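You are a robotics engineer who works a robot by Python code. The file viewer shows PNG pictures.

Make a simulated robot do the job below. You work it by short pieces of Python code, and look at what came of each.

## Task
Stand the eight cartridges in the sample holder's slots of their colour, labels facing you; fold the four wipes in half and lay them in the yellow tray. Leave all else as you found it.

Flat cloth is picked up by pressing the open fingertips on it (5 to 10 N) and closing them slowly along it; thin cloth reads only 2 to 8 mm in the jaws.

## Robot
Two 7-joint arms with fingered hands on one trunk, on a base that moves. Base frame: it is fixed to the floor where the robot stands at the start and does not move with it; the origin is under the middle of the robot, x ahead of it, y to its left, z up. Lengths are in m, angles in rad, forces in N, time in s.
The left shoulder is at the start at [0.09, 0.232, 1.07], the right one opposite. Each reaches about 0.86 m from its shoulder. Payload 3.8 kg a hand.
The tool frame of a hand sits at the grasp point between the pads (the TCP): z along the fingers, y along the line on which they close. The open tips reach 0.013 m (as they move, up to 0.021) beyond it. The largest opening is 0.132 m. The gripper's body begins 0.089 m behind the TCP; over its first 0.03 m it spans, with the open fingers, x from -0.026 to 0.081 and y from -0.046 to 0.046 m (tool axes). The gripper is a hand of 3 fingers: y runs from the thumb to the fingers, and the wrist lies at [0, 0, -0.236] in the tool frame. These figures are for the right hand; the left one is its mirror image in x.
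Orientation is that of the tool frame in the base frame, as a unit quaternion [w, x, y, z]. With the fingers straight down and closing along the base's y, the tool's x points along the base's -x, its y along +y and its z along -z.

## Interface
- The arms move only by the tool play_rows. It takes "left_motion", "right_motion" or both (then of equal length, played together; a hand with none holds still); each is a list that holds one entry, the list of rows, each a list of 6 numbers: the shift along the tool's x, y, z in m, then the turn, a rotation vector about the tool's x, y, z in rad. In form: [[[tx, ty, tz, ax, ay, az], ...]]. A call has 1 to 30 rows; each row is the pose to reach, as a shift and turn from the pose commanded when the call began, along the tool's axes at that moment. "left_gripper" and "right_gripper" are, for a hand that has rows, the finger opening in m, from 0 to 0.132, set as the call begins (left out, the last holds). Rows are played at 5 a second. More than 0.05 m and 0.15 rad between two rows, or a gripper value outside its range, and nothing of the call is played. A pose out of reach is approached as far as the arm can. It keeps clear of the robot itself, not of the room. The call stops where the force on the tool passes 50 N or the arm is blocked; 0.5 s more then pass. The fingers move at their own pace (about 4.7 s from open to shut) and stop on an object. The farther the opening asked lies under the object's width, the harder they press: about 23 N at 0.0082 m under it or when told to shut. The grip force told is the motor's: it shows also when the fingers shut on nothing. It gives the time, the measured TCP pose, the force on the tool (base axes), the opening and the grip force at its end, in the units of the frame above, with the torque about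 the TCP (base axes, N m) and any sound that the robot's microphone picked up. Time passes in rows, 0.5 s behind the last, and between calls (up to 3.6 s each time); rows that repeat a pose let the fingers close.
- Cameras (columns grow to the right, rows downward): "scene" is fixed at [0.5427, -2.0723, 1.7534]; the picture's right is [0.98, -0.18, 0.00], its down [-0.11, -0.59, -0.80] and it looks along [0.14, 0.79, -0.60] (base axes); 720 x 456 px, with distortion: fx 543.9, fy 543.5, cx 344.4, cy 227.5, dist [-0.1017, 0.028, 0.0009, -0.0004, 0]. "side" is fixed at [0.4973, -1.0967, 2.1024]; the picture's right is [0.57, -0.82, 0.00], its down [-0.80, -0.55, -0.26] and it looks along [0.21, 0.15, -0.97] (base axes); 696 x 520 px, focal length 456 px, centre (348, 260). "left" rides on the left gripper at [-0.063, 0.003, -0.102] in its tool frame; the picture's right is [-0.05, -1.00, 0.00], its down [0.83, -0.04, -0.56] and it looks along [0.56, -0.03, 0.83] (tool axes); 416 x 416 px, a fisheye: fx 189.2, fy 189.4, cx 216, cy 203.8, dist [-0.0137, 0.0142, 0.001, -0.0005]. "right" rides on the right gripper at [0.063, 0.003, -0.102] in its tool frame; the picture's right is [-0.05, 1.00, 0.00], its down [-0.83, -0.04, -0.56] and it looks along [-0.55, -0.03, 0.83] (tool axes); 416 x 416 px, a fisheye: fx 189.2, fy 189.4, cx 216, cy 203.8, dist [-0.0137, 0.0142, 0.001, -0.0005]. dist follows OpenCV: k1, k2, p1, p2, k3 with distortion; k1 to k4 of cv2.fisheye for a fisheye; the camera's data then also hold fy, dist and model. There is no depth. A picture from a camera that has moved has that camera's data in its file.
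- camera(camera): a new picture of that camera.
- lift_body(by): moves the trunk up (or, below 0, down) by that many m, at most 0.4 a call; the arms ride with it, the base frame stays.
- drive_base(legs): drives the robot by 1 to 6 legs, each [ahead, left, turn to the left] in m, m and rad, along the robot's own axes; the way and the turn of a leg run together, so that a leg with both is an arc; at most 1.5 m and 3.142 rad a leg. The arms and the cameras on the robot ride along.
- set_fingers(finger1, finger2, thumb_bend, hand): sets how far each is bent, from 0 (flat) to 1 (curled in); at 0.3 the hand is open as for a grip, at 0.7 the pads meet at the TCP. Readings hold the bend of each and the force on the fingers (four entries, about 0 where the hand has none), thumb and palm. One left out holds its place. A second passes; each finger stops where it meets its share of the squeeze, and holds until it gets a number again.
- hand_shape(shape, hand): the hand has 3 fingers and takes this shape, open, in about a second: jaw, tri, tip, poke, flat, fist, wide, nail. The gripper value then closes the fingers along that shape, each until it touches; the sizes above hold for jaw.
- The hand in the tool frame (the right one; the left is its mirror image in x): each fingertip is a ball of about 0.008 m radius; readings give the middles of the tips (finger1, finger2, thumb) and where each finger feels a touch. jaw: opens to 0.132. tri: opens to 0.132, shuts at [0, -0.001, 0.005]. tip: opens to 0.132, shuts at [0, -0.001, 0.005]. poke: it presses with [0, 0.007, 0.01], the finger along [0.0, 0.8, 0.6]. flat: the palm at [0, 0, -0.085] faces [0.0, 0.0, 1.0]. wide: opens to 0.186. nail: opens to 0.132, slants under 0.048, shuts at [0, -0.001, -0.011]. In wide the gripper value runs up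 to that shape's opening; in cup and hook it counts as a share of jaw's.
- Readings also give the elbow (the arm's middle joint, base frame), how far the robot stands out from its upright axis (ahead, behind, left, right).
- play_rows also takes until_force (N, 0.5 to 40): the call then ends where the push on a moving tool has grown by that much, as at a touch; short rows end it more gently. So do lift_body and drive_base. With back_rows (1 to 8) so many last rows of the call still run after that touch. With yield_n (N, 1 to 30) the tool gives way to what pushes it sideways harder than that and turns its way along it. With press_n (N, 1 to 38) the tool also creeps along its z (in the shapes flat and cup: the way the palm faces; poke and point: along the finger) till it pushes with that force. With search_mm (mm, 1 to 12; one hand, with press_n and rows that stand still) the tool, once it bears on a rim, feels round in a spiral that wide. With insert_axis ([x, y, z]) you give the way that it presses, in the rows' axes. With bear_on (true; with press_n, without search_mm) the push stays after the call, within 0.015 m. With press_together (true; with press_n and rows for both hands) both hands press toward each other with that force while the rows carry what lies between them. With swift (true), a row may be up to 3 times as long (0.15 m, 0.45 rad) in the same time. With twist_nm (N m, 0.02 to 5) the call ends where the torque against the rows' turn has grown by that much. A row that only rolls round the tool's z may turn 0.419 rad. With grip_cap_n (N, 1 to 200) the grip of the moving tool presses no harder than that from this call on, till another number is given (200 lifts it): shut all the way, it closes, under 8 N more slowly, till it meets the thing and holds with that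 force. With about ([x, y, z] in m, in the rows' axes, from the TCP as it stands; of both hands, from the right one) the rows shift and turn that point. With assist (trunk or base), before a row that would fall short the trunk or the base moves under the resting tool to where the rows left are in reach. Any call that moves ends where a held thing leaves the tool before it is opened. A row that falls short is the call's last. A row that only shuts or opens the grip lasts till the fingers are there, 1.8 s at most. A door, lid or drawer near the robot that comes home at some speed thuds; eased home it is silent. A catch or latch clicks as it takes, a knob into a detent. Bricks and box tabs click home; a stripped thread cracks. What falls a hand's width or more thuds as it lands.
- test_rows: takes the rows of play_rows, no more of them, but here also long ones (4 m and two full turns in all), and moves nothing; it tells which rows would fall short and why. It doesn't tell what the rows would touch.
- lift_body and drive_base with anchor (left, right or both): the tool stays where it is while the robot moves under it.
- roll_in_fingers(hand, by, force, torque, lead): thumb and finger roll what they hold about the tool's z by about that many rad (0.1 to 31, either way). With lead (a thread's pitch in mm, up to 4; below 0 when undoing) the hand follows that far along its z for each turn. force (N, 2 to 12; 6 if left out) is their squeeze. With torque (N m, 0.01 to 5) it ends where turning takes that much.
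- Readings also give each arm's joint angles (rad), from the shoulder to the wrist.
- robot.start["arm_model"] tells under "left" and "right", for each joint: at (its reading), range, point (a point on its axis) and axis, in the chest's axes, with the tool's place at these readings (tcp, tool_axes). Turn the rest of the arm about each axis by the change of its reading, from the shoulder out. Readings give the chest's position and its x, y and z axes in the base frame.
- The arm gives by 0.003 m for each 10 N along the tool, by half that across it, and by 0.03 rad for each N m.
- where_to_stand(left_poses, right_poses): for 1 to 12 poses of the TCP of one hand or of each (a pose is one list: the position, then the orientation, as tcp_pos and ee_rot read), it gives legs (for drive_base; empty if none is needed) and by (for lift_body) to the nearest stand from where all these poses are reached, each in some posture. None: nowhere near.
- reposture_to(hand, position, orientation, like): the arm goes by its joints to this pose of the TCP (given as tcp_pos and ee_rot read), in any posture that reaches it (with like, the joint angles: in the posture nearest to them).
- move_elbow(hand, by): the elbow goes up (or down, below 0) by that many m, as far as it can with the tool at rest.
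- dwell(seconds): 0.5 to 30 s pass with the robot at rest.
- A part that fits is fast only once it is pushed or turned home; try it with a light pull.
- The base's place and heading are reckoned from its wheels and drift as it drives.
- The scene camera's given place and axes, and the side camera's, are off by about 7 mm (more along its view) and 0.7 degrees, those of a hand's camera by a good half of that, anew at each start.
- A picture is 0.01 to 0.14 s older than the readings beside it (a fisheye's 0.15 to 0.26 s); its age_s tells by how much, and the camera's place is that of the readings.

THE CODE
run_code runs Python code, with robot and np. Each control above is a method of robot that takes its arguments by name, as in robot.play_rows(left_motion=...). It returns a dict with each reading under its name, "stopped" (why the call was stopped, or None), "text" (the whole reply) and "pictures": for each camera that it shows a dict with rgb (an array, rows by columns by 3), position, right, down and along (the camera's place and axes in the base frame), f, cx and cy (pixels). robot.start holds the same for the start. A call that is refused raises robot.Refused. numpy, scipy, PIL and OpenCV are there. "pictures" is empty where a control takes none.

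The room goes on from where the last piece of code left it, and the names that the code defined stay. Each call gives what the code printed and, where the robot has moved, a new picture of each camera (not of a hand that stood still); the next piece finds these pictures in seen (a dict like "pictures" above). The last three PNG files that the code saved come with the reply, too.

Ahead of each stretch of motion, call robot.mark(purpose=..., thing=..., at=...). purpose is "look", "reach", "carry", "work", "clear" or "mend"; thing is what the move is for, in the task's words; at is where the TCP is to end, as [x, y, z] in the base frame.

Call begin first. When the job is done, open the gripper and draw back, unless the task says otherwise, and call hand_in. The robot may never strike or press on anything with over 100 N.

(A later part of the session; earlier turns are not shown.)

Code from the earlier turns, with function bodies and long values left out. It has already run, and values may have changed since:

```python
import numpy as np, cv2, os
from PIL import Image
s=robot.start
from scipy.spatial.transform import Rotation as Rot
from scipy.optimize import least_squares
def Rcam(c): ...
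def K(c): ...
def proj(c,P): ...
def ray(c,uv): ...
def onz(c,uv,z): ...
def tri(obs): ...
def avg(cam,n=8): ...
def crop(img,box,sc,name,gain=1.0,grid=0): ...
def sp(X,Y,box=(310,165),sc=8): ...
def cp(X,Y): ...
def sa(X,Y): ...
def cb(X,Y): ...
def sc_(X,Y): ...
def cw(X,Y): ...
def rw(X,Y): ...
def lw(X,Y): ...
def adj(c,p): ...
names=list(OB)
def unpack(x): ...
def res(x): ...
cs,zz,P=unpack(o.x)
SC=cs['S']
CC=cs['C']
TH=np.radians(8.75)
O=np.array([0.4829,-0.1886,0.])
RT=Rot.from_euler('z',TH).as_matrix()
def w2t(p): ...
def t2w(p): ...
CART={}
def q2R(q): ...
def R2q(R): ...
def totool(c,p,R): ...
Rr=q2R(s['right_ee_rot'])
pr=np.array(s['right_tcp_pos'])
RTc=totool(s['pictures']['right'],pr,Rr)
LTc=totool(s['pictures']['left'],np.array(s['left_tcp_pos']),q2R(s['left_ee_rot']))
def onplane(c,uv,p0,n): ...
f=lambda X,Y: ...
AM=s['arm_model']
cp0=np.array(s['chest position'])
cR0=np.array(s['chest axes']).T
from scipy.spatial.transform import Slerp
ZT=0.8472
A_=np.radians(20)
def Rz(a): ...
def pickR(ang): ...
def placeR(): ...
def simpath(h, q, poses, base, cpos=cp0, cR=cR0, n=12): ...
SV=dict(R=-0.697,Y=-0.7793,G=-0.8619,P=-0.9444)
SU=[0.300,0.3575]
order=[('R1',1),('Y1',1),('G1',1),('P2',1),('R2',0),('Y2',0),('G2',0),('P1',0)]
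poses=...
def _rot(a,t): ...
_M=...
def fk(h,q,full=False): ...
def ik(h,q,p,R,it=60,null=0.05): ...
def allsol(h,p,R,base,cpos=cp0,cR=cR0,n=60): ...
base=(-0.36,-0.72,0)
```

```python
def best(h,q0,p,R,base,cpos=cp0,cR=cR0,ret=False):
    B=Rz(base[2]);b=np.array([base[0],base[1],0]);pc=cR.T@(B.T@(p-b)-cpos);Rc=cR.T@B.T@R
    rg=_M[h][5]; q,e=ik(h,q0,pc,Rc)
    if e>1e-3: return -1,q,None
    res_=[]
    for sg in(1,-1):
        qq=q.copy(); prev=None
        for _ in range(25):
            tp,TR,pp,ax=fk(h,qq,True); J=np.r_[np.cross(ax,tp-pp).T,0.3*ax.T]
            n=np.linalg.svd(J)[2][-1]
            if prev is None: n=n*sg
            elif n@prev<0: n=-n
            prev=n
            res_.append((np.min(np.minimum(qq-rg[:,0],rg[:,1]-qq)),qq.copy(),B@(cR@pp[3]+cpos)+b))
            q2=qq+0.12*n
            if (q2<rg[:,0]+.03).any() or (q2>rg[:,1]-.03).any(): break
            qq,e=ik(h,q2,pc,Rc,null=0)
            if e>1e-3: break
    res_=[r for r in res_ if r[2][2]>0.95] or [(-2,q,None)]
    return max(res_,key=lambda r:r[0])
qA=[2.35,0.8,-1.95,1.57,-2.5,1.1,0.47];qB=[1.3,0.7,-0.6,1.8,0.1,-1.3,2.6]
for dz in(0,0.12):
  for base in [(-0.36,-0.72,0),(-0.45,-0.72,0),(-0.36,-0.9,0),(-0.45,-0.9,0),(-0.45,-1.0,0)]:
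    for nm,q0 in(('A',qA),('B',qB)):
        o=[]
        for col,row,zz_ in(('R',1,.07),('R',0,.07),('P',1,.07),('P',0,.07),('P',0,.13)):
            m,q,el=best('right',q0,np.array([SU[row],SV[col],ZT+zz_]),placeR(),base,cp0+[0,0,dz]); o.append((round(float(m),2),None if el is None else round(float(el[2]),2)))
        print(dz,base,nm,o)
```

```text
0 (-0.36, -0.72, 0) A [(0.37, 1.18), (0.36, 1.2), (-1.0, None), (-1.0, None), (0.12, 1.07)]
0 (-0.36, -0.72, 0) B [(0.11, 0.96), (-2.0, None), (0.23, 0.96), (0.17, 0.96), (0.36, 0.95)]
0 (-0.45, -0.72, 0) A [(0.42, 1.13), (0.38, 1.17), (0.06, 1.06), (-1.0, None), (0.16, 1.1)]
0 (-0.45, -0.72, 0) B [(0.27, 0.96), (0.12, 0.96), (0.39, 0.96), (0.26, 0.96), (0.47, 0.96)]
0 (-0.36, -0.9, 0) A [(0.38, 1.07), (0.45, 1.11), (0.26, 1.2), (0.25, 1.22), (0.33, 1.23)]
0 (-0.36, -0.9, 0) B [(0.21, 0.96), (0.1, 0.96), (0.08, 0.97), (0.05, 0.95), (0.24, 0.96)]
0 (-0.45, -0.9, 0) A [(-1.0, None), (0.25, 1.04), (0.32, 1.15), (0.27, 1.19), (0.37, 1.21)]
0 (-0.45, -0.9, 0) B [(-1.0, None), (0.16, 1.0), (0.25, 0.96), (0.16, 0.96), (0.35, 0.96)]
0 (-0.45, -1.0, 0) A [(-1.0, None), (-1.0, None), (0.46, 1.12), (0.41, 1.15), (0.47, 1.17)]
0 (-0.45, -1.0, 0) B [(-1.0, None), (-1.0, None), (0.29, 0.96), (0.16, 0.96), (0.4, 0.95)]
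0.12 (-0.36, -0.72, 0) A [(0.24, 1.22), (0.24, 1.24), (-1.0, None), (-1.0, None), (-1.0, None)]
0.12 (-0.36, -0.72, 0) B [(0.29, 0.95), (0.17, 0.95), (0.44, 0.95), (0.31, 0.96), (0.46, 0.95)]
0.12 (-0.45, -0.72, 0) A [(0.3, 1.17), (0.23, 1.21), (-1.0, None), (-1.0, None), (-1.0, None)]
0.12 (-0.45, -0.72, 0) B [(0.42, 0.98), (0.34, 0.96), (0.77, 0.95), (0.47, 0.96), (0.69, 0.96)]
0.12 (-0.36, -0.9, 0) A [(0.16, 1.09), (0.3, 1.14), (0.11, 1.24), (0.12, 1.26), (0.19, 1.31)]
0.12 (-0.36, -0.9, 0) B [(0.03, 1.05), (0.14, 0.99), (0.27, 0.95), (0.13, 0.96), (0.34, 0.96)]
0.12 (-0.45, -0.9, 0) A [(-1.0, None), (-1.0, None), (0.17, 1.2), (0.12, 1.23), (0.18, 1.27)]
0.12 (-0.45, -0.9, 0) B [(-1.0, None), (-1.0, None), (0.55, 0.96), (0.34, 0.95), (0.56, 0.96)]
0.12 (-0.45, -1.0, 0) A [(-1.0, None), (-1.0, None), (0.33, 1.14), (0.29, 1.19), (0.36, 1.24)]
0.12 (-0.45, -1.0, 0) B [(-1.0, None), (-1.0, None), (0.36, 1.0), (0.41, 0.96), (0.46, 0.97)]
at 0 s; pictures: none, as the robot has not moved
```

```python
qP=[2.35,1.2,-2.0,1.5,-1.0,1.5,-0.5]
for base in [(-0.36,-0.88,0),(-0.32,-0.9,0)]:
    print(base)
    for k,row in order:
        c,a=CART[k]; o=[]
        for aa in(a,a+180):
            r_=np.radians(aa); p=np.array([c[0]+.017*np.cos(r_),c[1]+.017*np.sin(r_),ZT+.015])
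            q0=list(qP); q0[6]=np.clip(-0.9-((aa+180+60)%360-240)/57.3,-2.8,2.8)
            m,q,el=best('right',q0,p,pickR(r_),base); o.append((round(aa),round(float(m),2),q.round(2)))
        m,q,el=best('right',qA,np.array([SU[row],SV[k[0]],ZT+.07]),placeR(),base)
        print(k,o,'\n      place',round(m,2),q.round(2),el)
```

```text
(-0.36, -0.88, 0)
R1 [(-23, 0.57, array([ 2.33,  1.37, -1.93,  1.69, -0.94,  1.44, -0.56])), (157, -1.0, array([ 2.94,  1.51, -2.5 ,  2.26, -1.5 ,  1.03,  2.97]))] 
      place 0.46 [ 2.31  0.06 -1.87  0.92 -2.4   1.13  0.26] [ 0.0127 -0.9532  1.0925]
Y1 [(-90, 0.8, array([ 2.16,  0.56, -1.42,  1.43, -1.34,  1.16,  1.31])), (90, -1.0, array([ 2.43, -0.16, -1.86,  0.44, -1.06,  1.74, -2.12]))] 
      place 0.46 [ 2.43  0.29 -2.06  1.31 -2.4   1.11  0.5 ] [ 0.0291 -1.0147  1.149 ]
G1 [(9, -1.0, array([ 2.24, -0.01, -1.79,  0.06, -0.91,  1.91, -1.17])), (189, 0.13, array([ 2.83,  0.41, -2.31,  1.68, -1.06,  0.65,  2.85]))] 
      place 0.36 [ 2.49  0.49 -2.18  1.57 -2.5   1.08  0.65] [ 0.0315 -1.0737  1.182 ]
P2 [(-89, 0.84, array([ 2.11,  1.19, -1.57,  1.61, -1.11,  1.16,  0.77])), (91, 0.51, array([ 2.45,  0.66, -1.97,  1.39, -1.2 ,  1.48, -2.09]))] 
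      place 0.22 [ 2.54  0.67 -2.3   1.75 -2.64  1.03  0.75] [ 0.0241 -1.1309  1.2037]
R2 [(68, 0.46, array([ 2.42,  1.44, -2.02,  1.85, -1.41,  1.55, -1.98])), (248, 0.72, array([ 0.44,  1.84,  0.02,  1.79, -1.08,  1.23,  0.66]))] 
      place 0.5 [ 2.42  0.1  -1.92  1.2  -2.36  1.27  0.44] [ 0.0094 -0.9576  1.1279]
Y2 [(-45, 0.75, array([ 2.22,  0.8 , -1.56,  1.65, -1.03,  1.23,  0.43])), (135, -1.0, array([ 2.94,  0.12, -2.54,  1.47, -0.2 ,  0.91,  2.97]))] 
      place 0.45 [ 2.49  0.32 -2.03  1.55 -2.41  1.27  0.61] [ 0.0241 -1.0189  1.1689]
G2 [(-75, 0.55, array([ 1.67,  1.15, -0.93,  1.97, -1.36,  1.46,  0.93])), (105, 0.5, array([ 2.46,  0.73, -1.79,  1.87, -1.32,  1.49, -1.86]))] 
      place 0.35 [ 2.55  0.51 -2.16  1.8  -2.51  1.24  0.74] [ 0.0246 -1.0767  1.1993]
P1 [(-5, -1.0, array([ 2.37, -0.15, -1.71,  0.36, -0.72,  1.65, -0.5 ])), (175, 0.03, array([ 2.91, -0.26, -2.29,  0.96, -0.51,  1.  ,  2.97]))] 
      place 0.21 [ 2.59  0.69 -2.29  1.97 -2.65  1.19  0.82] [ 0.0161 -1.1364  1.219 ]
(-0.32, -0.9, 0)
R1 [(-23, 0.59, array([ 2.37,  1.42, -1.94,  1.88, -0.95,  1.39, -0.43])), (157, -1.0, array([ 2.94,  1.66, -2.42,  2.39, -1.53,  1.13,  2.97]))] 
      place 0.43 [ 2.35  0.03 -1.85  1.02 -2.4   1.23  0.32] [ 0.0459 -0.9634  1.101 ]
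Y1 [(-90, 0.82, array([ 2.14,  0.53, -1.37,  1.54, -1.43,  1.18,  1.47])), (90, -1.0, array([ 2.4 , -0.37, -1.87,  0.12, -1.08,  1.84, -2.2 ]))] 
      place 0.48 [ 2.47  0.26 -2.03  1.41 -2.38  1.22  0.55] [ 0.062  -1.0217  1.1573]
G1 [(9, 0.36, array([ 2.41,  0.14, -2.13,  0.59, -0.49,  1.65, -0.99])), (189, 0.04, array([ 2.92,  0.33, -2.31,  1.76, -1.02,  0.59,  2.95]))] 
      place 0.39 [ 2.53  0.45 -2.15  1.68 -2.47  1.19  0.7 ] [ 0.0656 -1.0795  1.1911]
P2 [(-89, 0.72, array([ 1.9 ,  1.2 , -1.25,  1.79, -1.29,  1.27,  0.97])), (91, 0.5, array([ 2.45,  0.68, -1.88,  1.54, -1.24,  1.51, -1.94]))] 
      place 0.25 [ 2.58  0.63 -2.28  1.87 -2.61  1.15  0.8 ] [ 0.0598 -1.1374  1.2137]
R2 [(68, 0.45, array([ 2.46,  1.49, -2.03,  2.02, -1.41,  1.56, -1.84])), (248, 0.49, array([ 1.16,  2.07, -0.85,  2.02, -0.95,  1.02,  0.63]))] 
      place 0.46 [ 2.4   0.06 -1.83  1.26 -2.4   1.4   0.43] [ 0.0455 -0.9682  1.1203]
Y2 [(-45, 0.74, array([ 2.19,  0.78, -1.49,  1.77, -1.1 ,  1.22,  0.59])), (135, -1.0, array([ 2.94,  0.04, -2.54,  1.46, -0.11,  0.91,  2.97]))] 
      place 0.45 [ 2.52  0.26 -1.99  1.61 -2.37  1.37  0.65] [ 0.0558 -1.0204  1.1737]
G2 [(-75, 0.41, array([ 1.53,  1.04, -0.72,  2.1 , -1.46,  1.59,  1.11])), (105, 0.47, array([ 2.49,  0.67, -1.77,  1.95, -1.28,  1.48, -1.73]))] 
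      place 0.39 [ 2.57  0.45 -2.12  1.88 -2.46  1.35  0.78] [ 0.0592 -1.0775  1.2046]
P1 [(-5, -1.0, array([ 2.4 , -0.2 , -1.71,  0.39, -0.7 ,  1.63, -0.44])), (175, -1.0, array([ 2.94, -0.35, -2.28,  0.86, -0.44,  1.08,  2.97]))] 
      place 0.26 [ 2.62  0.64 -2.26  2.07 -2.6   1.31  0.87] [ 0.0534 -1.137   1.2256]
at 0 s; pictures: none, as the robot has not moved
```

```python
def leg_to(r,u,v,hd=0.0,T=None):
    x,y,h=r['robot x, y, heading']
    tgt=t2w([u,v,0]) if T is None else T([u,v,0]); dh=TH+hd-h
    d=Rz(-h)@(tgt-np.array([x,y,0]))
    k=1 if abs(dh)<1e-6 else (dh/2)/np.sin(dh/2)
    d=Rz(-dh/2)@d*k
    return [float(d[0]),float(d[1]),float(dh)]
lg=leg_to(s,-0.315,-0.885); print(lg,t2w([-0.315,-0.885,0]))
robot.mark(purpose='reach',thing='red cartridge',at=[float(x) for x in t2w([0.0,-1.25,1.02])])
r=robot.drive_base(legs=[lg]); print(r['text'])
```

```text
[0.219105884133099, -1.1306224253769817, 0.14971630954950382] [ 0.3062 -1.1112  0.    ]
t: 9.9
left_tcp_pos: [0.7426, -1.0682, 1.0914]
left_ee_rot: [0.001, -0.084, 0.996, -0.003]
left_wrist_force: [-0.2, 0.2, -0.1]
left_ft_torque: [-0.04, -0.03, 0.0]
left_finger_gap: 0.132
left_gripper_force: 0.1
left_shape: jaw
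left_bend: [0.3, 0.3, 0.3]
left_finger forces: [0.0, 0.0, 0.0, 0.1, 0.0, 0.0]
left_fingertips: [[-0.0123, 0.0738, 0.0044], [0.0123, 0.0733, 0.0054], [0.0, -0.0754, 0.0042]]
left_joint angles: [2.674, 0.648, -1.422, 1.374, -0.963, 1.733, -0.211]
left_elbow: [0.6108, -0.8049, 1.26]
right_tcp_pos: [0.6665, -1.3949, 1.0208]
right_ee_rot: [-0.003, -0.08, 0.997, -0.002]
right_wrist_force: [-0.2, -0.4, 0.3]
right_ft_torque: [0.07, -0.03, 0.01]
right_finger_gap: 0.132
right_gripper_force: 0.0
right_shape: jaw
right_bend: [0.3, 0.3, 0.3]
right_finger forces: [0.0, 0.1, 0.0, 0.0, 0.0, 0.1]
right_fingertips: [[0.012, 0.0738, 0.0049], [-0.0122, 0.0739, 0.0039], [0.0, -0.0748, 0.0038]]
right_joint angles: [-0.904, 1.796, 1.981, 2.143, -1.025, 1.89, 2.381]
right_elbow: [0.4889, -1.6081, 1.1518]
trunk travel left (down, up): [-0.353, 0.129]
robot x, y, heading: [0.3024, -1.0873, 0.16]
stands out: [0.52, 0.28, 0.3, 0.62]
chest position: [0.3475, -1.0789, 1.0516]
chest axes: [[0.864, 0.1424, -0.483], [-0.1622, 0.9868, 0.0008], [0.4767, 0.0776, 0.8756]]
at 10 s; pictures: scene, right, left, side
```

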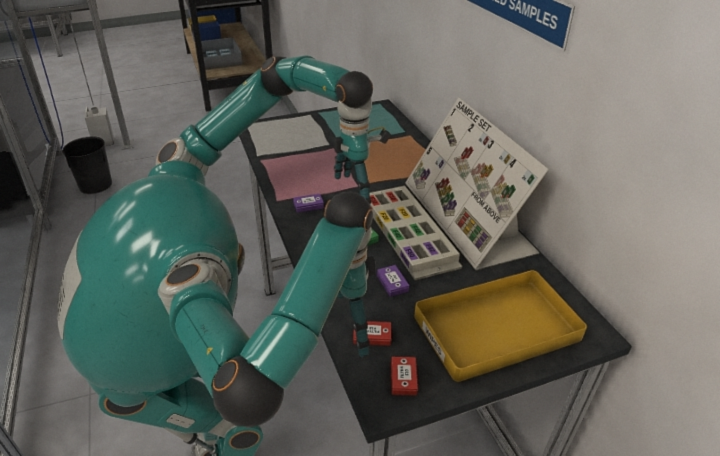

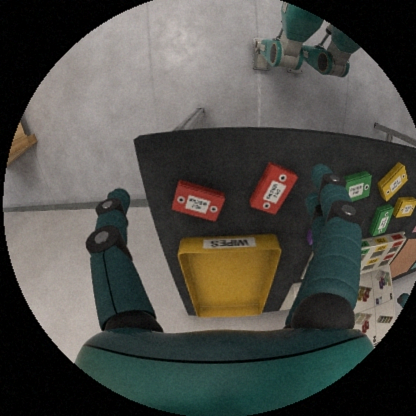

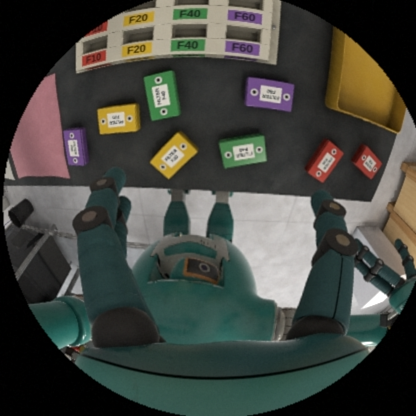

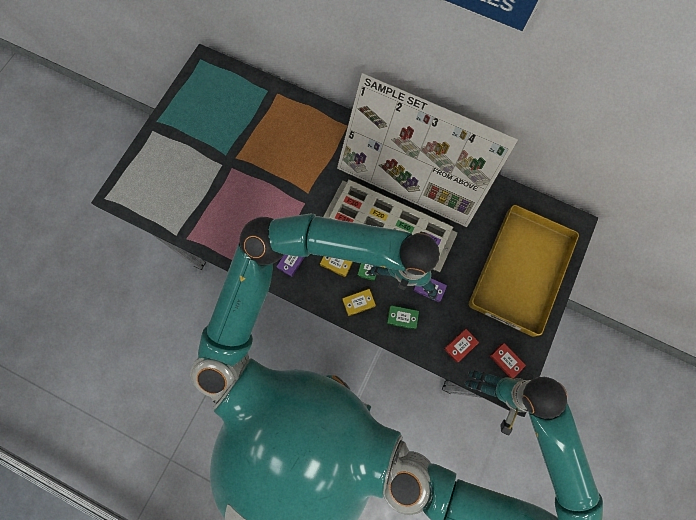

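```python
from PIL import ImageDraw
R1_=avg('right',6);L1_=avg('left',6)
PT={n:w2t(P[n]) for n in names}     # map in table frame
def camT(c,Rm=RT,Om=O):
    d=dict(c); d['position']=Rm.T@(c['position']-Om)
    for k in('right','down','along'): d[k]=Rm.T@c[k]
    return d
def overlay(c,box,sc,name,pts=(),lines=(),gain=1.3,grid=10):
    crop(c['rgb'],box,sc,name,gain,grid); im=Image.open(name); d=ImageDraw.Draw(im)
    tf=lambda uv:(np.array(uv)-box[:2]+.5)*sc
    if len(pts):
        for x,y in tf(proj(c,pts)): d.line([(x-4,y),(x+4,y)],fill=(255,0,255)); d.line([(x,y-4),(x,y+4)],fill=(255,0,255))
    for ln in lines:
        ln=np.array(ln); Q=np.concatenate([np.linspace(ln[i],ln[i+1],8) for i in range(len(ln)-1)])
        d.line([tuple(p) for p in tf(proj(c,Q))],fill=(0,255,255))
    im.save(name)
allp=[PT[n] for n in names]
overlay(camT(L1_),(40,0,400,200),3.5,'a.png',allp)
overlay(camT(R1_),(120,110,416,330),4,'b.png',allp)
```

```text
at 10 s; pictures: a.png, b.png
```

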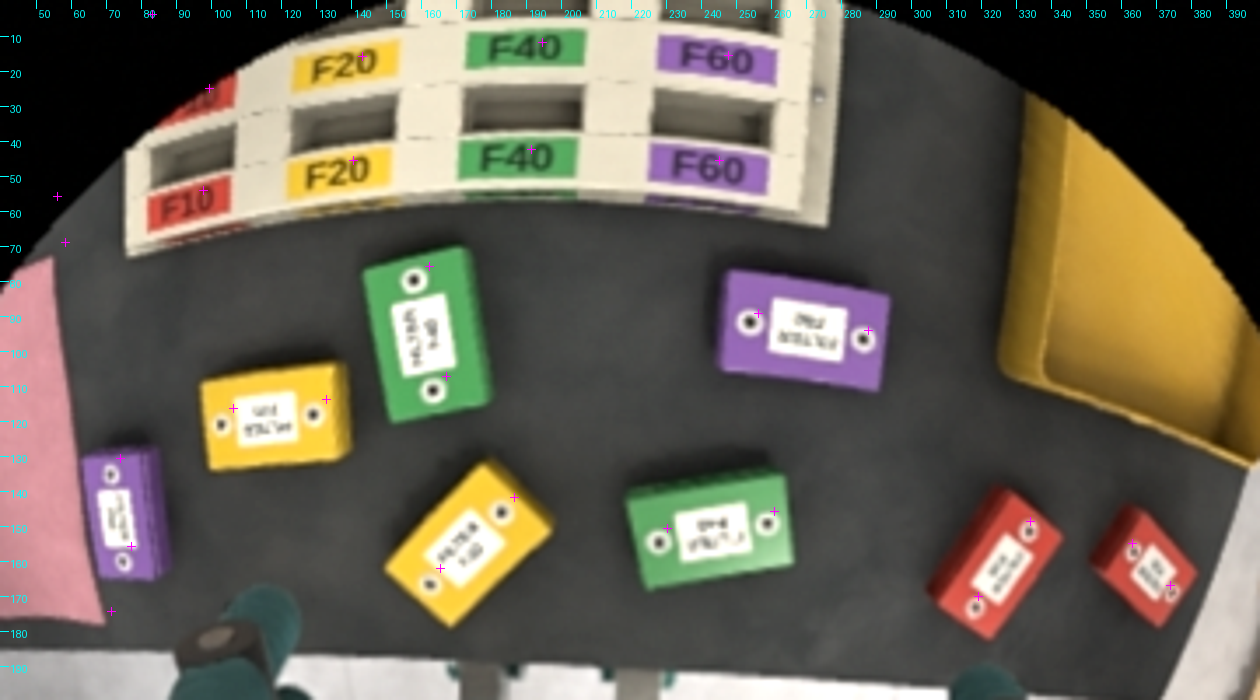

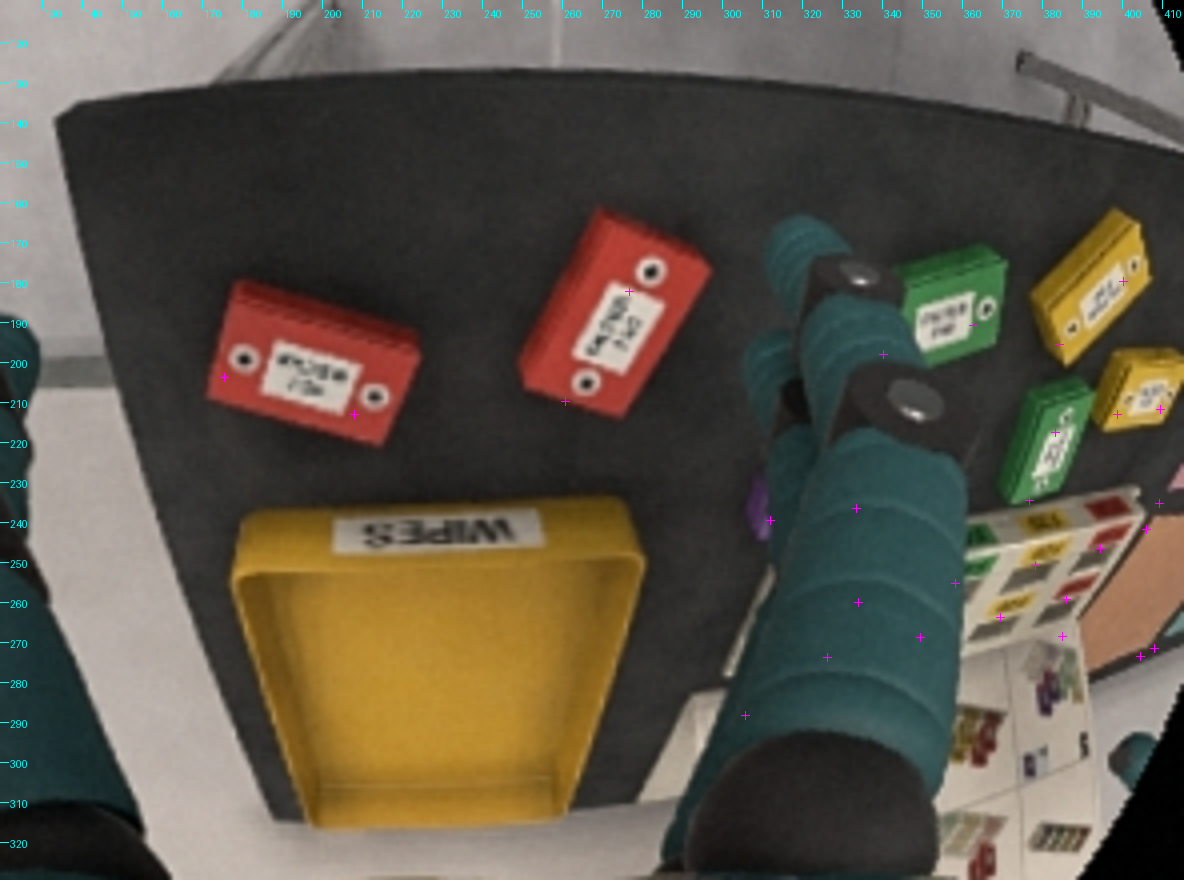

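```python
def dot(img,uv,rad=2.2):
    # dark port centre near uv: weighted centroid of darkness inside the white ring
    g=img.astype(float).min(2) if False else img.astype(float).mean(2)
    uv=np.array(uv,float); k=8
    for _ in range(4):
        p=cv2.getRectSubPix(g.astype(np.float32),(15,15),(float(uv[0]),float(uv[1])))
        p=cv2.resize(p,None,fx=k,fy=k,interpolation=cv2.INTER_CUBIC)
        yy,xx=np.mgrid[:15*k,:15*k];xx=(xx+.5)/k-7.5;yy=(yy+.5)/k-7.5
        m=np.hypot(xx,yy)<rad; lo=p[m].min(); hi=np.percentile(p[m],85)
        w=np.clip((lo+hi)/2-p,0,None)*m
        uv=uv+np.array([(w*xx).sum(),(w*yy).sum()])/w.sum()
    return uv
la=lambda X,Y: sp(X,Y,(40,0),3.5); rb=lambda X,Y: sp(X,Y,(120,110),4)
Lo={'P10':la(111,473),'P11':la(123,561),'Y10':la(221,425),'Y11':la(313,414),'G10':la(414,280),'G11':la(433,391),'Y20':la(429,584),'Y21':la(502,512),'G20':la(659,542),'G21':la(768,524),'P20':la(749,322),'P21':la(863,339),'R10':la(1029,530),'R11':la(976,608),'R20':la(1133,553)}
Ro={'R21':rb(244,358),'R20':rb(374,397),'R10':rb(586,383),'R11':rb(651,272),'G20':rb(986,309),'Y21':rb(1072,328),'Y20':rb(1134,265)}
Lo={k:dot(L1_['rgb'],v,1.9) for k,v in Lo.items()};Ro={k:dot(R1_['rgb'],v,2.0 if k[0]=='R' else 1.3) for k,v in Ro.items()}
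Lo.update(lR1=la(189,204),lY1=la(338,173),lG1=la(517,158),lP1=la(708,169),lY2=la(345,66),lG2=la(525,48),lP2=la(716,61),pNR=la(105,625),pFR=la(53,256))
Ro.update(lY1=rb(1043,521),lR1=rb(1110,506),lY2=rb(1050,556),lR2=rb(1108,535)) if False else None
def pnp(c,obs,PTs=None,sig=(.02,.03)):
    PTs=PTs or PT
    f=lambda p:np.r_[np.ravel([proj(adj(c,p),PTs[k])[0]-uv for k,uv in obs.items()])/.3,p[:3]/sig[0],p[3:]/sig[1]]
    o=least_squares(f,np.zeros(6)); return o.x,(o.fun[:-6]*.3).reshape(-1,2)
for c,ob in((L1_,Lo),(R1_,Ro)):
    x,e=pnp(camT(c),ob); print(x,np.std(e)); print(dict(zip(ob,e.round(1).tolist())))
    print('on-plane diffs',{k:(onz(camT(c),uv,PT[k][2])[0]-PT[k])[:2].round(4).tolist() for k,uv in ob.items()})
```

```text
[ 0.0045 -0.0058 -0.0066  0.0022 -0.0045 -0.0054] 0.20517210503564726
{'P10': [0.0, -0.2], 'P11': [0.0, 0.1], 'Y10': [0.1, -0.2], 'Y11': [0.1, -0.1], 'G10': [0.3, -0.2], 'G11': [-0.0, -0.1], 'Y20': [-0.1, -0.1], 'Y21': [0.5, 0.1], 'G20': [-0.1, 0.0], 'G21': [0.1, 0.3], 'P20': [-0.3, 0.1], 'P21': [-0.3, -0.0], 'R10': [-0.2, -0.0], 'R11': [0.0, 0.2], 'R20': [-0.3, 0.1], 'lR1': [-0.2, 0.0], 'lY1': [-0.3, -0.1], 'lG1': [-0.2, 0.1], 'lP1': [0.0, -0.5], 'lY2': [0.1, 0.2], 'lG2': [0.3, 0.2], 'lP2': [0.1, -0.6], 'pNR': [0.1, 0.3], 'pFR': [0.1, 0.1]}
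on-plane diffs {'P10': [-0.0091, 0.0106], 'P11': [-0.0097, 0.0106], 'Y10': [-0.0081, 0.0092], 'Y11': [-0.0077, 0.0081], 'G10': [-0.0062, 0.0076], 'G11': [-0.0072, 0.0066], 'Y20': [-0.0095, 0.0062], 'Y21': [-0.008, 0.0065], 'G20': [-0.0081, 0.0036], 'G21': [-0.0069, 0.0029], 'P20': [-0.0051, 0.0034], 'P21': [-0.0049, 0.0021], 'R10': [-0.0062, -0.0014], 'R11': [-0.0072, -0.0006], 'R20': [-0.0053, -0.0041], 'lR1': [-0.0055, 0.0092], 'lY1': [-0.0052, 0.0076], 'lG1': [-0.0042, 0.0063], 'lP1': [-0.0048, 0.0048], 'lY2': [-0.0037, 0.0084], 'lG2': [-0.0031, 0.0073], 'lP2': [-0.004, 0.0053], 'pNR': [-0.0103, 0.011], 'pFR': [-0.0061, 0.0115]}
[ 0.0052 -0.0077  0.0018 -0.0017 -0.0056 -0.0053] 0.060997606282008204
{'R21': [-0.1, -0.0], 'R20': [0.1, 0.0], 'R10': [0.0, -0.1], 'R11': [-0.0, -0.0], 'G20': [-0.0, 0.1], 'Y21': [-0.1, 0.1], 'Y20': [0.1, -0.1]}
on-plane diffs {'R21': [-0.0081, 0.0098], 'R20': [-0.0087, 0.0091], 'R10': [-0.0088, 0.0083], 'R11': [-0.0083, 0.008], 'G20': [-0.0095, 0.0066], 'Y21': [-0.01, 0.0061], 'Y20': [-0.0093, 0.0058]}
at 10 s; pictures: none, as the robot has not moved
```

```python
class Fr:
    def __init__(s_,yaw,ref,told):  # table point ref lies at told (base frame)
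        s_.R=Rz(yaw); s_.O=np.array(told)-s_.R@np.array(ref); s_.yaw=yaw
    def w(s_,p): return np.array(p)@s_.R.T+s_.O
    def t(s_,p): return (np.array(p)-s_.O)@s_.R
    def cam(s_,c): return camT(c,s_.R,s_.O)
F={'right':Fr(TH+.0053,[0.05,-1.25,ZT],t2w([0.05-.007,-1.25+.008,ZT])),'left':Fr(TH+.0053,[0.15,-0.9,ZT],t2w([0.15-.006,-0.9+.006,ZT+.003]))}
LAST={'r':r}
CMD={}
def meas(h,r=None):
    r=r or LAST['r']; return np.array(r[h+'_tcp_pos']),q2R(r[h+'_ee_rot'])
def measT(h,r=None):
    p,R=meas(h,r); return F[h].t(p),F[h].R.T@R
def cmdT(h): return F[h].t(CMD[h][0]),F[h].R.T@CMD[h][1]
for h in F: CMD[h]=meas(h)
def torows(h,poses):
    p0,R0=CMD[h]
    return [[float(x) for x in np.r_[R0.T@(F[h].w(p)-p0),Rot.from_matrix(R0.T@F[h].R@R).as_rotvec()]] for p,R in poses]
def path(h,way,n=None,vs=.04,va=.12,blend=.35,start=None):
    # way: list of (p,R) in the table frame; rounded corners, eased ends
    W=[start or cmdT(h)]+[(np.array(p,float),R) for p,R in way]
    d=[max(np.linalg.norm(W[i+1][0]-W[i][0])/vs,Rot.from_matrix(W[i][1].T@W[i+1][1]).magnitude()/va,1e-3) for i in range(len(W)-1)]
    T=np.r_[0,np.cumsum(d)]; N=400; ts=np.linspace(0,T[-1],N)
    Pp=np.c_[[np.interp(ts,T,[w[0][k] for w in W]) for k in range(3)]].T
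    Q=Slerp(T,Rot.from_matrix([w[1] for w in W]))(np.clip(ts,0,T[-1])).as_quat()
    for i in range(1,N):
        if Q[i]@Q[i-1]<0: Q[i]*=-1
    X=np.c_[Pp,Q]
    if len(W)>2 and blend>0:
        k=max(1,int(N*min(blend*2.5,min(d[0],d[-1])*.9)/T[-1])); k=min(k,N//3)
        Xp=np.r_[2*X[0]-X[k:0:-1],X,2*X[-1]-X[-2:-k-2:-1]]; ker=np.hanning(2*k+3)[1:-1];ker/=ker.sum()
        X=np.c_[[np.convolve(Xp[:,j],ker,'valid') for j in range(7)]].T
    n=n or int(np.ceil(T[-1]+1.5)); e=min(1.5/n,.5)
    tt=np.linspace(0,1,n+1)[1:]; vmax=1/(1-e)
    sv=np.where(tt<e,.5*vmax*tt**2/e,np.where(tt>1-e,1-.5*vmax*(1-tt)**2/e,vmax*(tt-e/2)))
    Y=np.c_[[np.interp(sv*(N-1),np.arange(N),X[:,j]) for j in range(7)]].T
    out=[(y[:3],Rot.from_quat(y[3:]).as_matrix()) for y in Y]; out[-1]=W[-1]
    return out
def show(r,hs=('right',)):
    print('t',r['t'],'stopped',r['stopped'])
    for h in hs:
        p,R=measT(h,r); cp_,cR_=cmdT(h)
        print(h,'tcp',p,'err',(p-cp_).round(4),Rot.from_matrix(R@cR_.T).as_rotvec().round(3),'F',(F[h].R.T@r[h+'_wrist_force']).round(1),'M',(F[h].R.T@r[h+'_ft_torque']).round(2),'gap',r[h+'_finger_gap'],'grip',r[h+'_gripper_force'])
        print('   q',r[h+'_joint angles'],'elbow',F[h].t(r[h+'_elbow']).round(2),'ff',r[h+'_finger forces'],'tips',r[h+'_fingertips'])
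    ex=[l for l in r['text'].split('\n') if not l.startswith(('left_','right_','t:','trunk travel','robot x','stands out','chest '))]
    if ex: print('  ',ex)
def play(left=None,right=None,lg=None,rg=None,quiet=False,**kw):
    PP={h:list(v) for h,v in(('left',left),('right',right)) if v is not None}
    n=max(len(v) for v in PP.values())
    for h in PP: PP[h]+= [PP[h][-1]]*(n-len(PP[h]))
    for i in range(0,n,30):
        a={}
        for h in PP:
            a[h+'_motion']=[torows(h,PP[h][i:i+30])]
            g=lg if h=='left' else rg
            if g is not None and i==0: a[h+'_gripper']=float(g)
        r=robot.play_rows(**a,**kw); LAST['r']=r
        for h in PP:
            p,R=PP[h][i:i+30][-1]; want=(F[h].w(p),F[h].R@R); m=meas(h,r)
            free=not(r['stopped'] or 'press_n' in kw or 'yield_n' in kw) and np.linalg.norm(m[0]-want[0])<.006
            CMD[h]=want if free else m
        if r['stopped']: break
    if not quiet: show(r,tuple(PP))
    return r
def mark(purpose,thing,p,h='right'): robot.mark(purpose=purpose,thing=thing,at=[float(x) for x in F[h].w(p)])
GL=0.019   # thumb tip this far from the cartridge's middle toward its top end
GH=0.0125  # tip height over the table
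def grasp(c,ang,h='right'):
    a=np.radians(ang);R=pickR(a);L=np.array([np.cos(a),np.sin(a),0])
    p=np.array([c[0],c[1],ZT+GH])+GL*L-0.005*R[:,2]
    if h=='left': R=R@np.diag([-1,-1,1.])
    return p,R
g,Rg=grasp(CART['R1'][0],CART['R1'][1])
pre=g-0.05*Rg[:,2]
pl=np.array([SU[1]-.007,SV['R'],ZT+.12])
t=robot.test_rows(right_motion=[torows('right',[(pre+[0,0,.08],Rot.from_rotvec([0,0,-1.5]).as_matrix()@Rg),(pre,Rg),(g,Rg),(g+[0,0,.1],Rg),(pl,placeR())])]); print(t['text'])
print(cmdT('right'),cmdT('left'))
```

```text
right hand would fall short: row 5 (row 5: joint 2 at its end (1 is at the shoulder); short by 0.36 m and 1.606 rad; another posture of the arm reaches the last pose; with assist the robot looks for a place from which the rows are in reach)
right fingertips at the last pose, as now bent (base frame): [[0.944, -0.887, 0.977], [0.936, -0.888, 0.955], [0.915, -0.741, 0.966]]
(array([ 0.0051, -1.228 ,  1.0208]), array([[-1.    , -0.0021, -0.0063],
       [-0.0021,  1.    , -0.0035],
       [ 0.0063, -0.0035, -1.    ]])) (array([ 0.1288, -0.9148,  1.0884]), array([[-0.9999, -0.0103,  0.0016],
       [-0.0103,  0.9999, -0.0061],
       [-0.0015, -0.0061, -1.    ]]))
at 10 s; pictures: scene, side
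```

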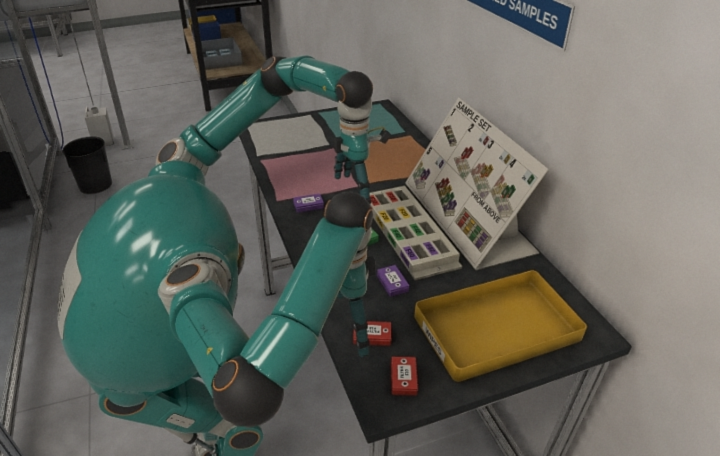

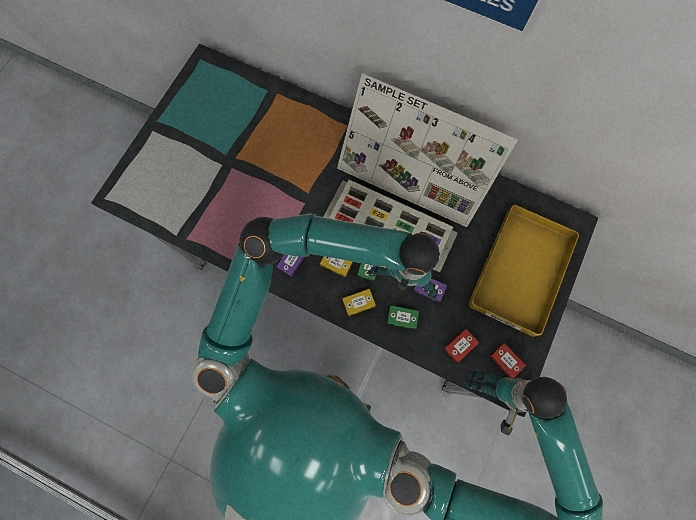

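```python
RD=np.diag([-1.,1,-1])
park=np.array([0.07,-0.42,1.03])
mark('clear','left hand off the cartridges',park,'left')
pl_=path('left',[(park,RD)])
r=play(left=pl_,right=[cmdT('right')]*len(pl_),lg=0.074,rg=0.074)
pre=g-0.10*Rg[:,2]
mark('reach','red cartridge',pre)
def repost(h,p,R,like):
    r=robot.reposture_to(hand=h,position=[float(x) for x in F[h].w(p)],orientation=R2q(F[h].R@R),like=[float(x) for x in like]); LAST['r']=r
    CMD[h]=(F[h].w(p),F[h].R@R); show(r,(h,)); return r
r=repost('right',pre,Rg,[2.3,1.35,-1.85,1.8,-0.95,1.6,-0.5])
```

```text
t 13.3 stopped None
left tcp [ 0.069  -0.4189  1.0288] err [-0.001   0.0011 -0.0012] [-0.004  0.     0.006] F [-0.1 -0.4  0. ] M [ 0.06 -0.01  0.01] gap 0.0735 grip 0.1
   q [2.337, 1.998, -1.358, 1.892, -1.171, 1.937, -1.096] elbow [-0.19 -0.32  1.15] ff [0.0, 0.0, 0.0, 0.1, 0.0, 0.0] tips [[-0.0115, 0.0449, 0.0048], [0.0113, 0.0449, 0.0056], [0.0003, -0.0456, 0.0042]]
right tcp [ 0.0047 -1.2271  1.0215] err [-0.0004  0.0009  0.0007] [0. 0. 0.] F [ 0.1 -0.3  0.1] M [0.05 0.01 0.  ] gap 0.0733 grip 0.0
   q [-0.904, 1.796, 1.983, 2.143, -1.023, 1.89, 2.381] elbow [-0.2  -1.41  1.15] ff [0.0, 0.0, 0.0, 0.0, 0.1, 0.0] tips [[0.0121, 0.045, 0.0045], [-0.0118, 0.0456, 0.0047], [0.0002, -0.0463, 0.0039]]
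   ["left joints allow a turn about the tool's z of: [1.92, -4.014]", "right joints allow a turn about the tool's z of: [0.524, -5.411]"]
t 20.3 stopped None
right tcp [ 0.1442 -1.1596  0.9579] err [-0.0007  0.0001 -0.0005] [ 0.    -0.001  0.001] F [-0.5 -0.3 -0.3] M [ 0.06 -0.05 -0.03] gap 0.0733 grip 0.1
   q [2.398, 1.51, -1.745, 1.684, -0.918, 1.726, -0.522] elbow [-0.04 -1.34  1.18] ff [0.0, 0.0, 0.0, 0.0, 0.0, 0.1] tips [[0.0121, 0.045, 0.0045], [-0.0118, 0.0456, 0.0047], [0.0002, -0.0463, 0.0039]]
at 20 s; pictures: scene, right, left, side
```

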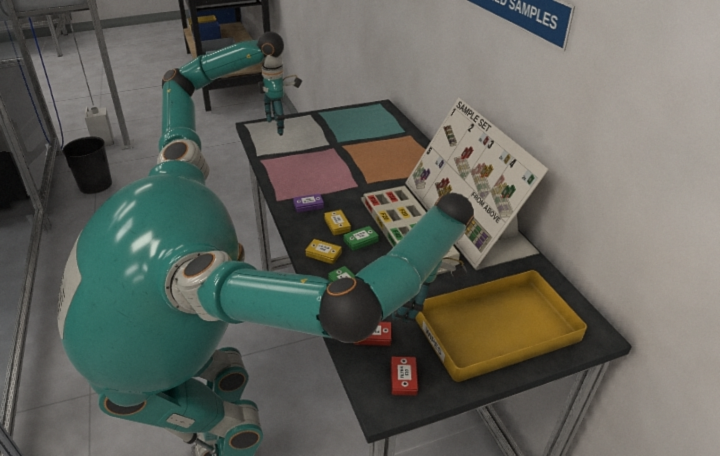

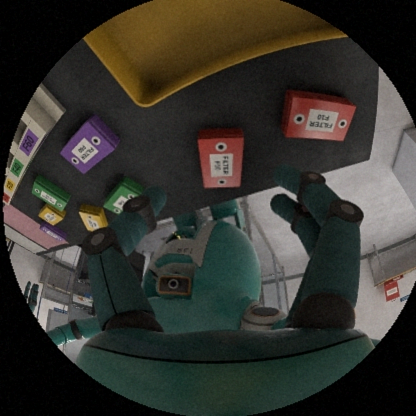

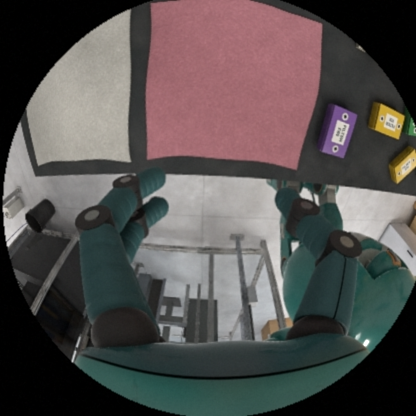

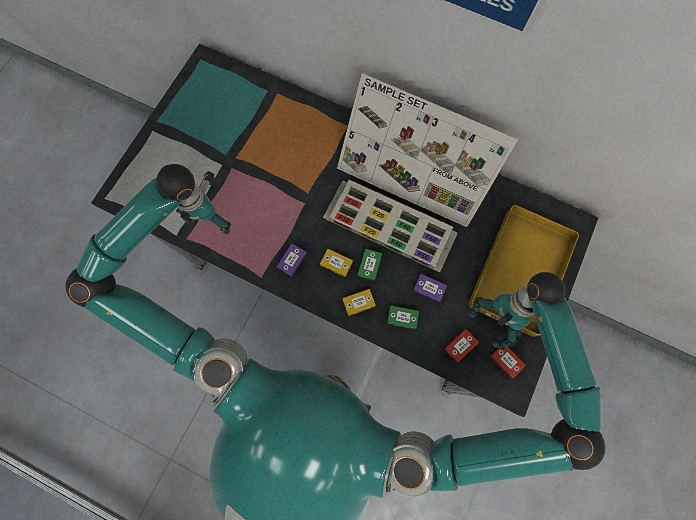

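```python
def ball(c,ctr,rad):
    d=np.array(ctr)-c['position'];D=np.linalg.norm(d);d/=D;a=np.cross(d,[0.3,0.2,1]);a/=np.linalg.norm(a);b=np.cross(d,a)
    rr=rad*D/np.sqrt(D*D-rad*rad); return [ctr+rr*(np.cos(t)*a+np.sin(t)*b) for t in np.linspace(0,2*np.pi,20)]
def look(h='right',n=5):
    c=avg(h,n); return F[h].cam(c)
c=look(); p,R=measT('right')
tips=[p+R@np.array(t) for t in r['right_fingertips']]
overlay(c,(50,70,380,290),3.7,'a.png',allp,[ball(c,t,.008) for t in tips],gain=1.7)
ob={k:dot(c['rgb'],proj(c,PT[k])[0],2.5) for k in['R10','R11','R20','R21','P20','P21']}
print({k:(ob[k]-proj(c,PT[k])[0]).round(1) for k in ob})
x,e=pnp(c,ob,sig=(.005,.008));print(x,e.round(2).tolist())
print({k:(onz(c,uv,PT[k][2])[0]-PT[k])[:2].round(4).tolist() for k,uv in ob.items()})
ct=totool(c,p,R); print(ct['position'],Rcam(ct))
```

```text
{'R10': array([-2.5, -2.4]), 'R11': array([3.2, 0.5]), 'R20': array([2.6, 2.5]), 'R21': array([0.7, 2.5]), 'P20': array([-3.3,  2.6]), 'P21': array([-0.6, -1.1])}
[ 0.0027  0.0038 -0.0036 -0.0066  0.015   0.0134] [[3.46, 2.96], [-3.02, -0.03], [-0.77, -1.34], [0.42, -1.06], [1.05, -2.24], [-1.12, 1.28]]
{'R10': [0.004, 0.0011], 'R11': [-0.0027, -0.0032], 'R20': [-0.0038, -0.0022], 'R21': [-0.0036, -0.0009], 'P20': [0.0008, 0.0099], 'P21': [0.0015, -0.0007]}
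[ 0.0625  0.0027 -0.1023] [[-0.0516  0.9987  0.0003]
 [-0.8308 -0.0427 -0.5549]
 [-0.5542 -0.029   0.8318]]
at 20 s; pictures: a.png
```

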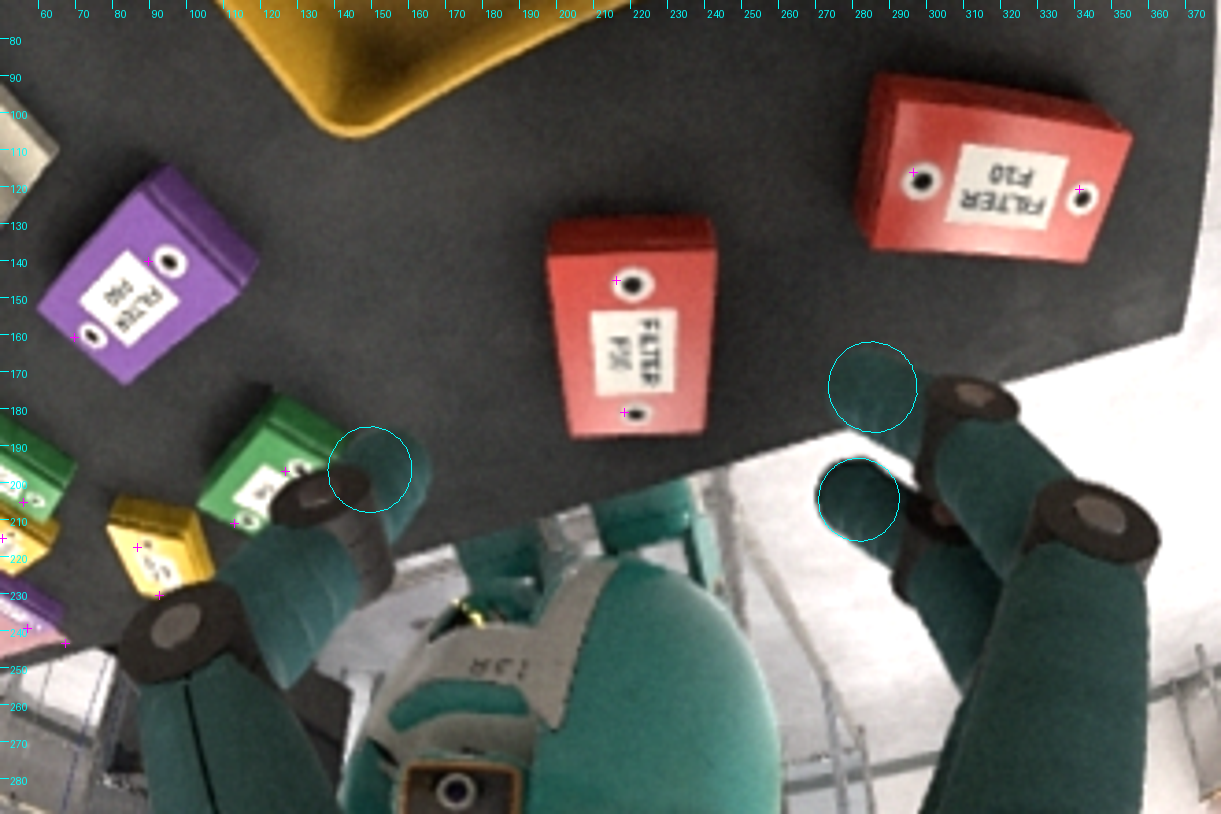

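```python
f=lambda X,Y: sp(X,Y,(50,70),3.7); ex=np.array([1.,0,0])
print('thumb',onplane(ct,[f(390,470)],[0,0,0],ex),onplane(ct,[f(321,488)],[0.009,0,0],ex),onplane(ct,[f(176,624)],[0.0105,0,0],ex))
print('f1',onplane(ct,[f(970,396)],[0.021,0,0],ex),onplane(ct,[f(1099,514)],[0.0225,0,0],ex))
def findport(c,Pw,N=np.array([0,0,1.]),rng=.012):
    # rectify a patch round the port on its face and match a dark dot in a white ring
    a=np.cross(N,[0.1,1,0.05]);a/=np.linalg.norm(a);b=np.cross(N,a);st=.00025;n=int((rng+.008)/st)
    yy,xx=np.mgrid[-n:n+1,-n:n+1]*st
    uv=proj(c,(Pw+xx[...,None]*a+yy[...,None]*b).reshape(-1,3)).reshape(2*n+1,2*n+1,2).astype(np.float32)
    g=cv2.remap(c['rgb'].astype(np.float32).min(2),uv[...,0],uv[...,1],cv2.INTER_CUBIC)
    m=int(.0075/st);ty,tx=np.mgrid[-m:m+1,-m:m+1]*st;rr=np.hypot(tx,ty)
    T=cv2.GaussianBlur(np.where(rr<.0027,0,np.where(rr<.006,1,.25)).astype(np.float32),(0,0),3)
    M=cv2.matchTemplate(g,T,cv2.TM_CCOEFF_NORMED);iy,ix=np.unravel_index(M.argmax(),M.shape)
    Q=Pw+(ix+m-n)*st*a+(iy+m-n)*st*b
    return proj(c,Q)[0],float(M.max())
ob={}
for k in['R10','R11','R20','R21','P20','P21']:
    uv,sc=findport(c,PT[k]); ob[k]=uv; print(k,uv,sc,dot(c['rgb'],uv,2.5),(onz(c,uv,PT[k][2])[0]-PT[k]))
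x,e=pnp(c,ob,sig=(.005,.008));print(x,e.round(2).tolist())
c2=adj(c,x)
def box(ctr,Lv,Nv,dim=(.08,.05,.02)):
    Wv=np.cross(Nv,Lv);l,w,t=np.array(dim)/2
    q=lambda i,j,k: ctr+i*l*Lv+j*w*Wv+k*t*Nv
    return [[q(1,1,k),q(1,-1,k),q(-1,-1,k),q(-1,1,k),q(1,1,k)] for k in(1,-1)]+[[q(i,j,1),q(i,j,-1)] for i in(1,-1) for j in(1,-1)]
ln=[]
for k in('R1','R2','P2'):
    cc,a=CART[k];a=np.radians(a); ln+=box(np.array([cc[0],cc[1],cc[2]-.01]),np.array([np.cos(a),np.sin(a),0]),np.array([0,0,1.]))
overlay(c2,(180,80,365,200),6.5,'a.png',allp,ln,gain=1.7)
crop(c['rgb'],(180,80,365,200),6.5,'b.png',1.9)
```

```text
thumb [[ 0.     -0.0423  0.0037]] [[ 0.009  -0.0465 -0.0158]] [[ 0.0105 -0.0556 -0.0488]]
f1 [[ 0.021   0.0522 -0.0174]] [[ 0.0225  0.0541 -0.0497]]
R10 [220.4103 146.586 ] 0.9664342403411865 [220.4127 146.6025] [-0.0036 -0.0034  0.    ]
R11 [221.3902 181.6546] 0.6428482532501221 [221.3642 181.5785] [-0.0028 -0.0032  0.    ]
R20 [298.8791 118.7153] 0.9264802932739258 [298.9107 118.5567] [-0.004  -0.0021  0.    ]
R21 [342.0347 123.4354] 0.9375026226043701 [342.0675 123.2806] [-0.0038 -0.0009  0.    ]
P20 [ 74.5613 160.3978] 0.937095582485199 [ 74.2975 160.3983] [-0.0048 -0.008   0.    ]
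P21 [ 95.2948 140.3036] 0.9569968581199646 [ 95.2322 140.3879] [-0.0049 -0.0065  0.    ]
[ 0.005   0.0022  0.0035  0.0031 -0.0046  0.0013] [[-0.01, 0.03], [0.29, -0.1], [-0.27, 0.08], [0.13, -0.0], [-0.08, -0.02], [-0.07, -0.01]]
at 20 s; pictures: a.png, b.png
```

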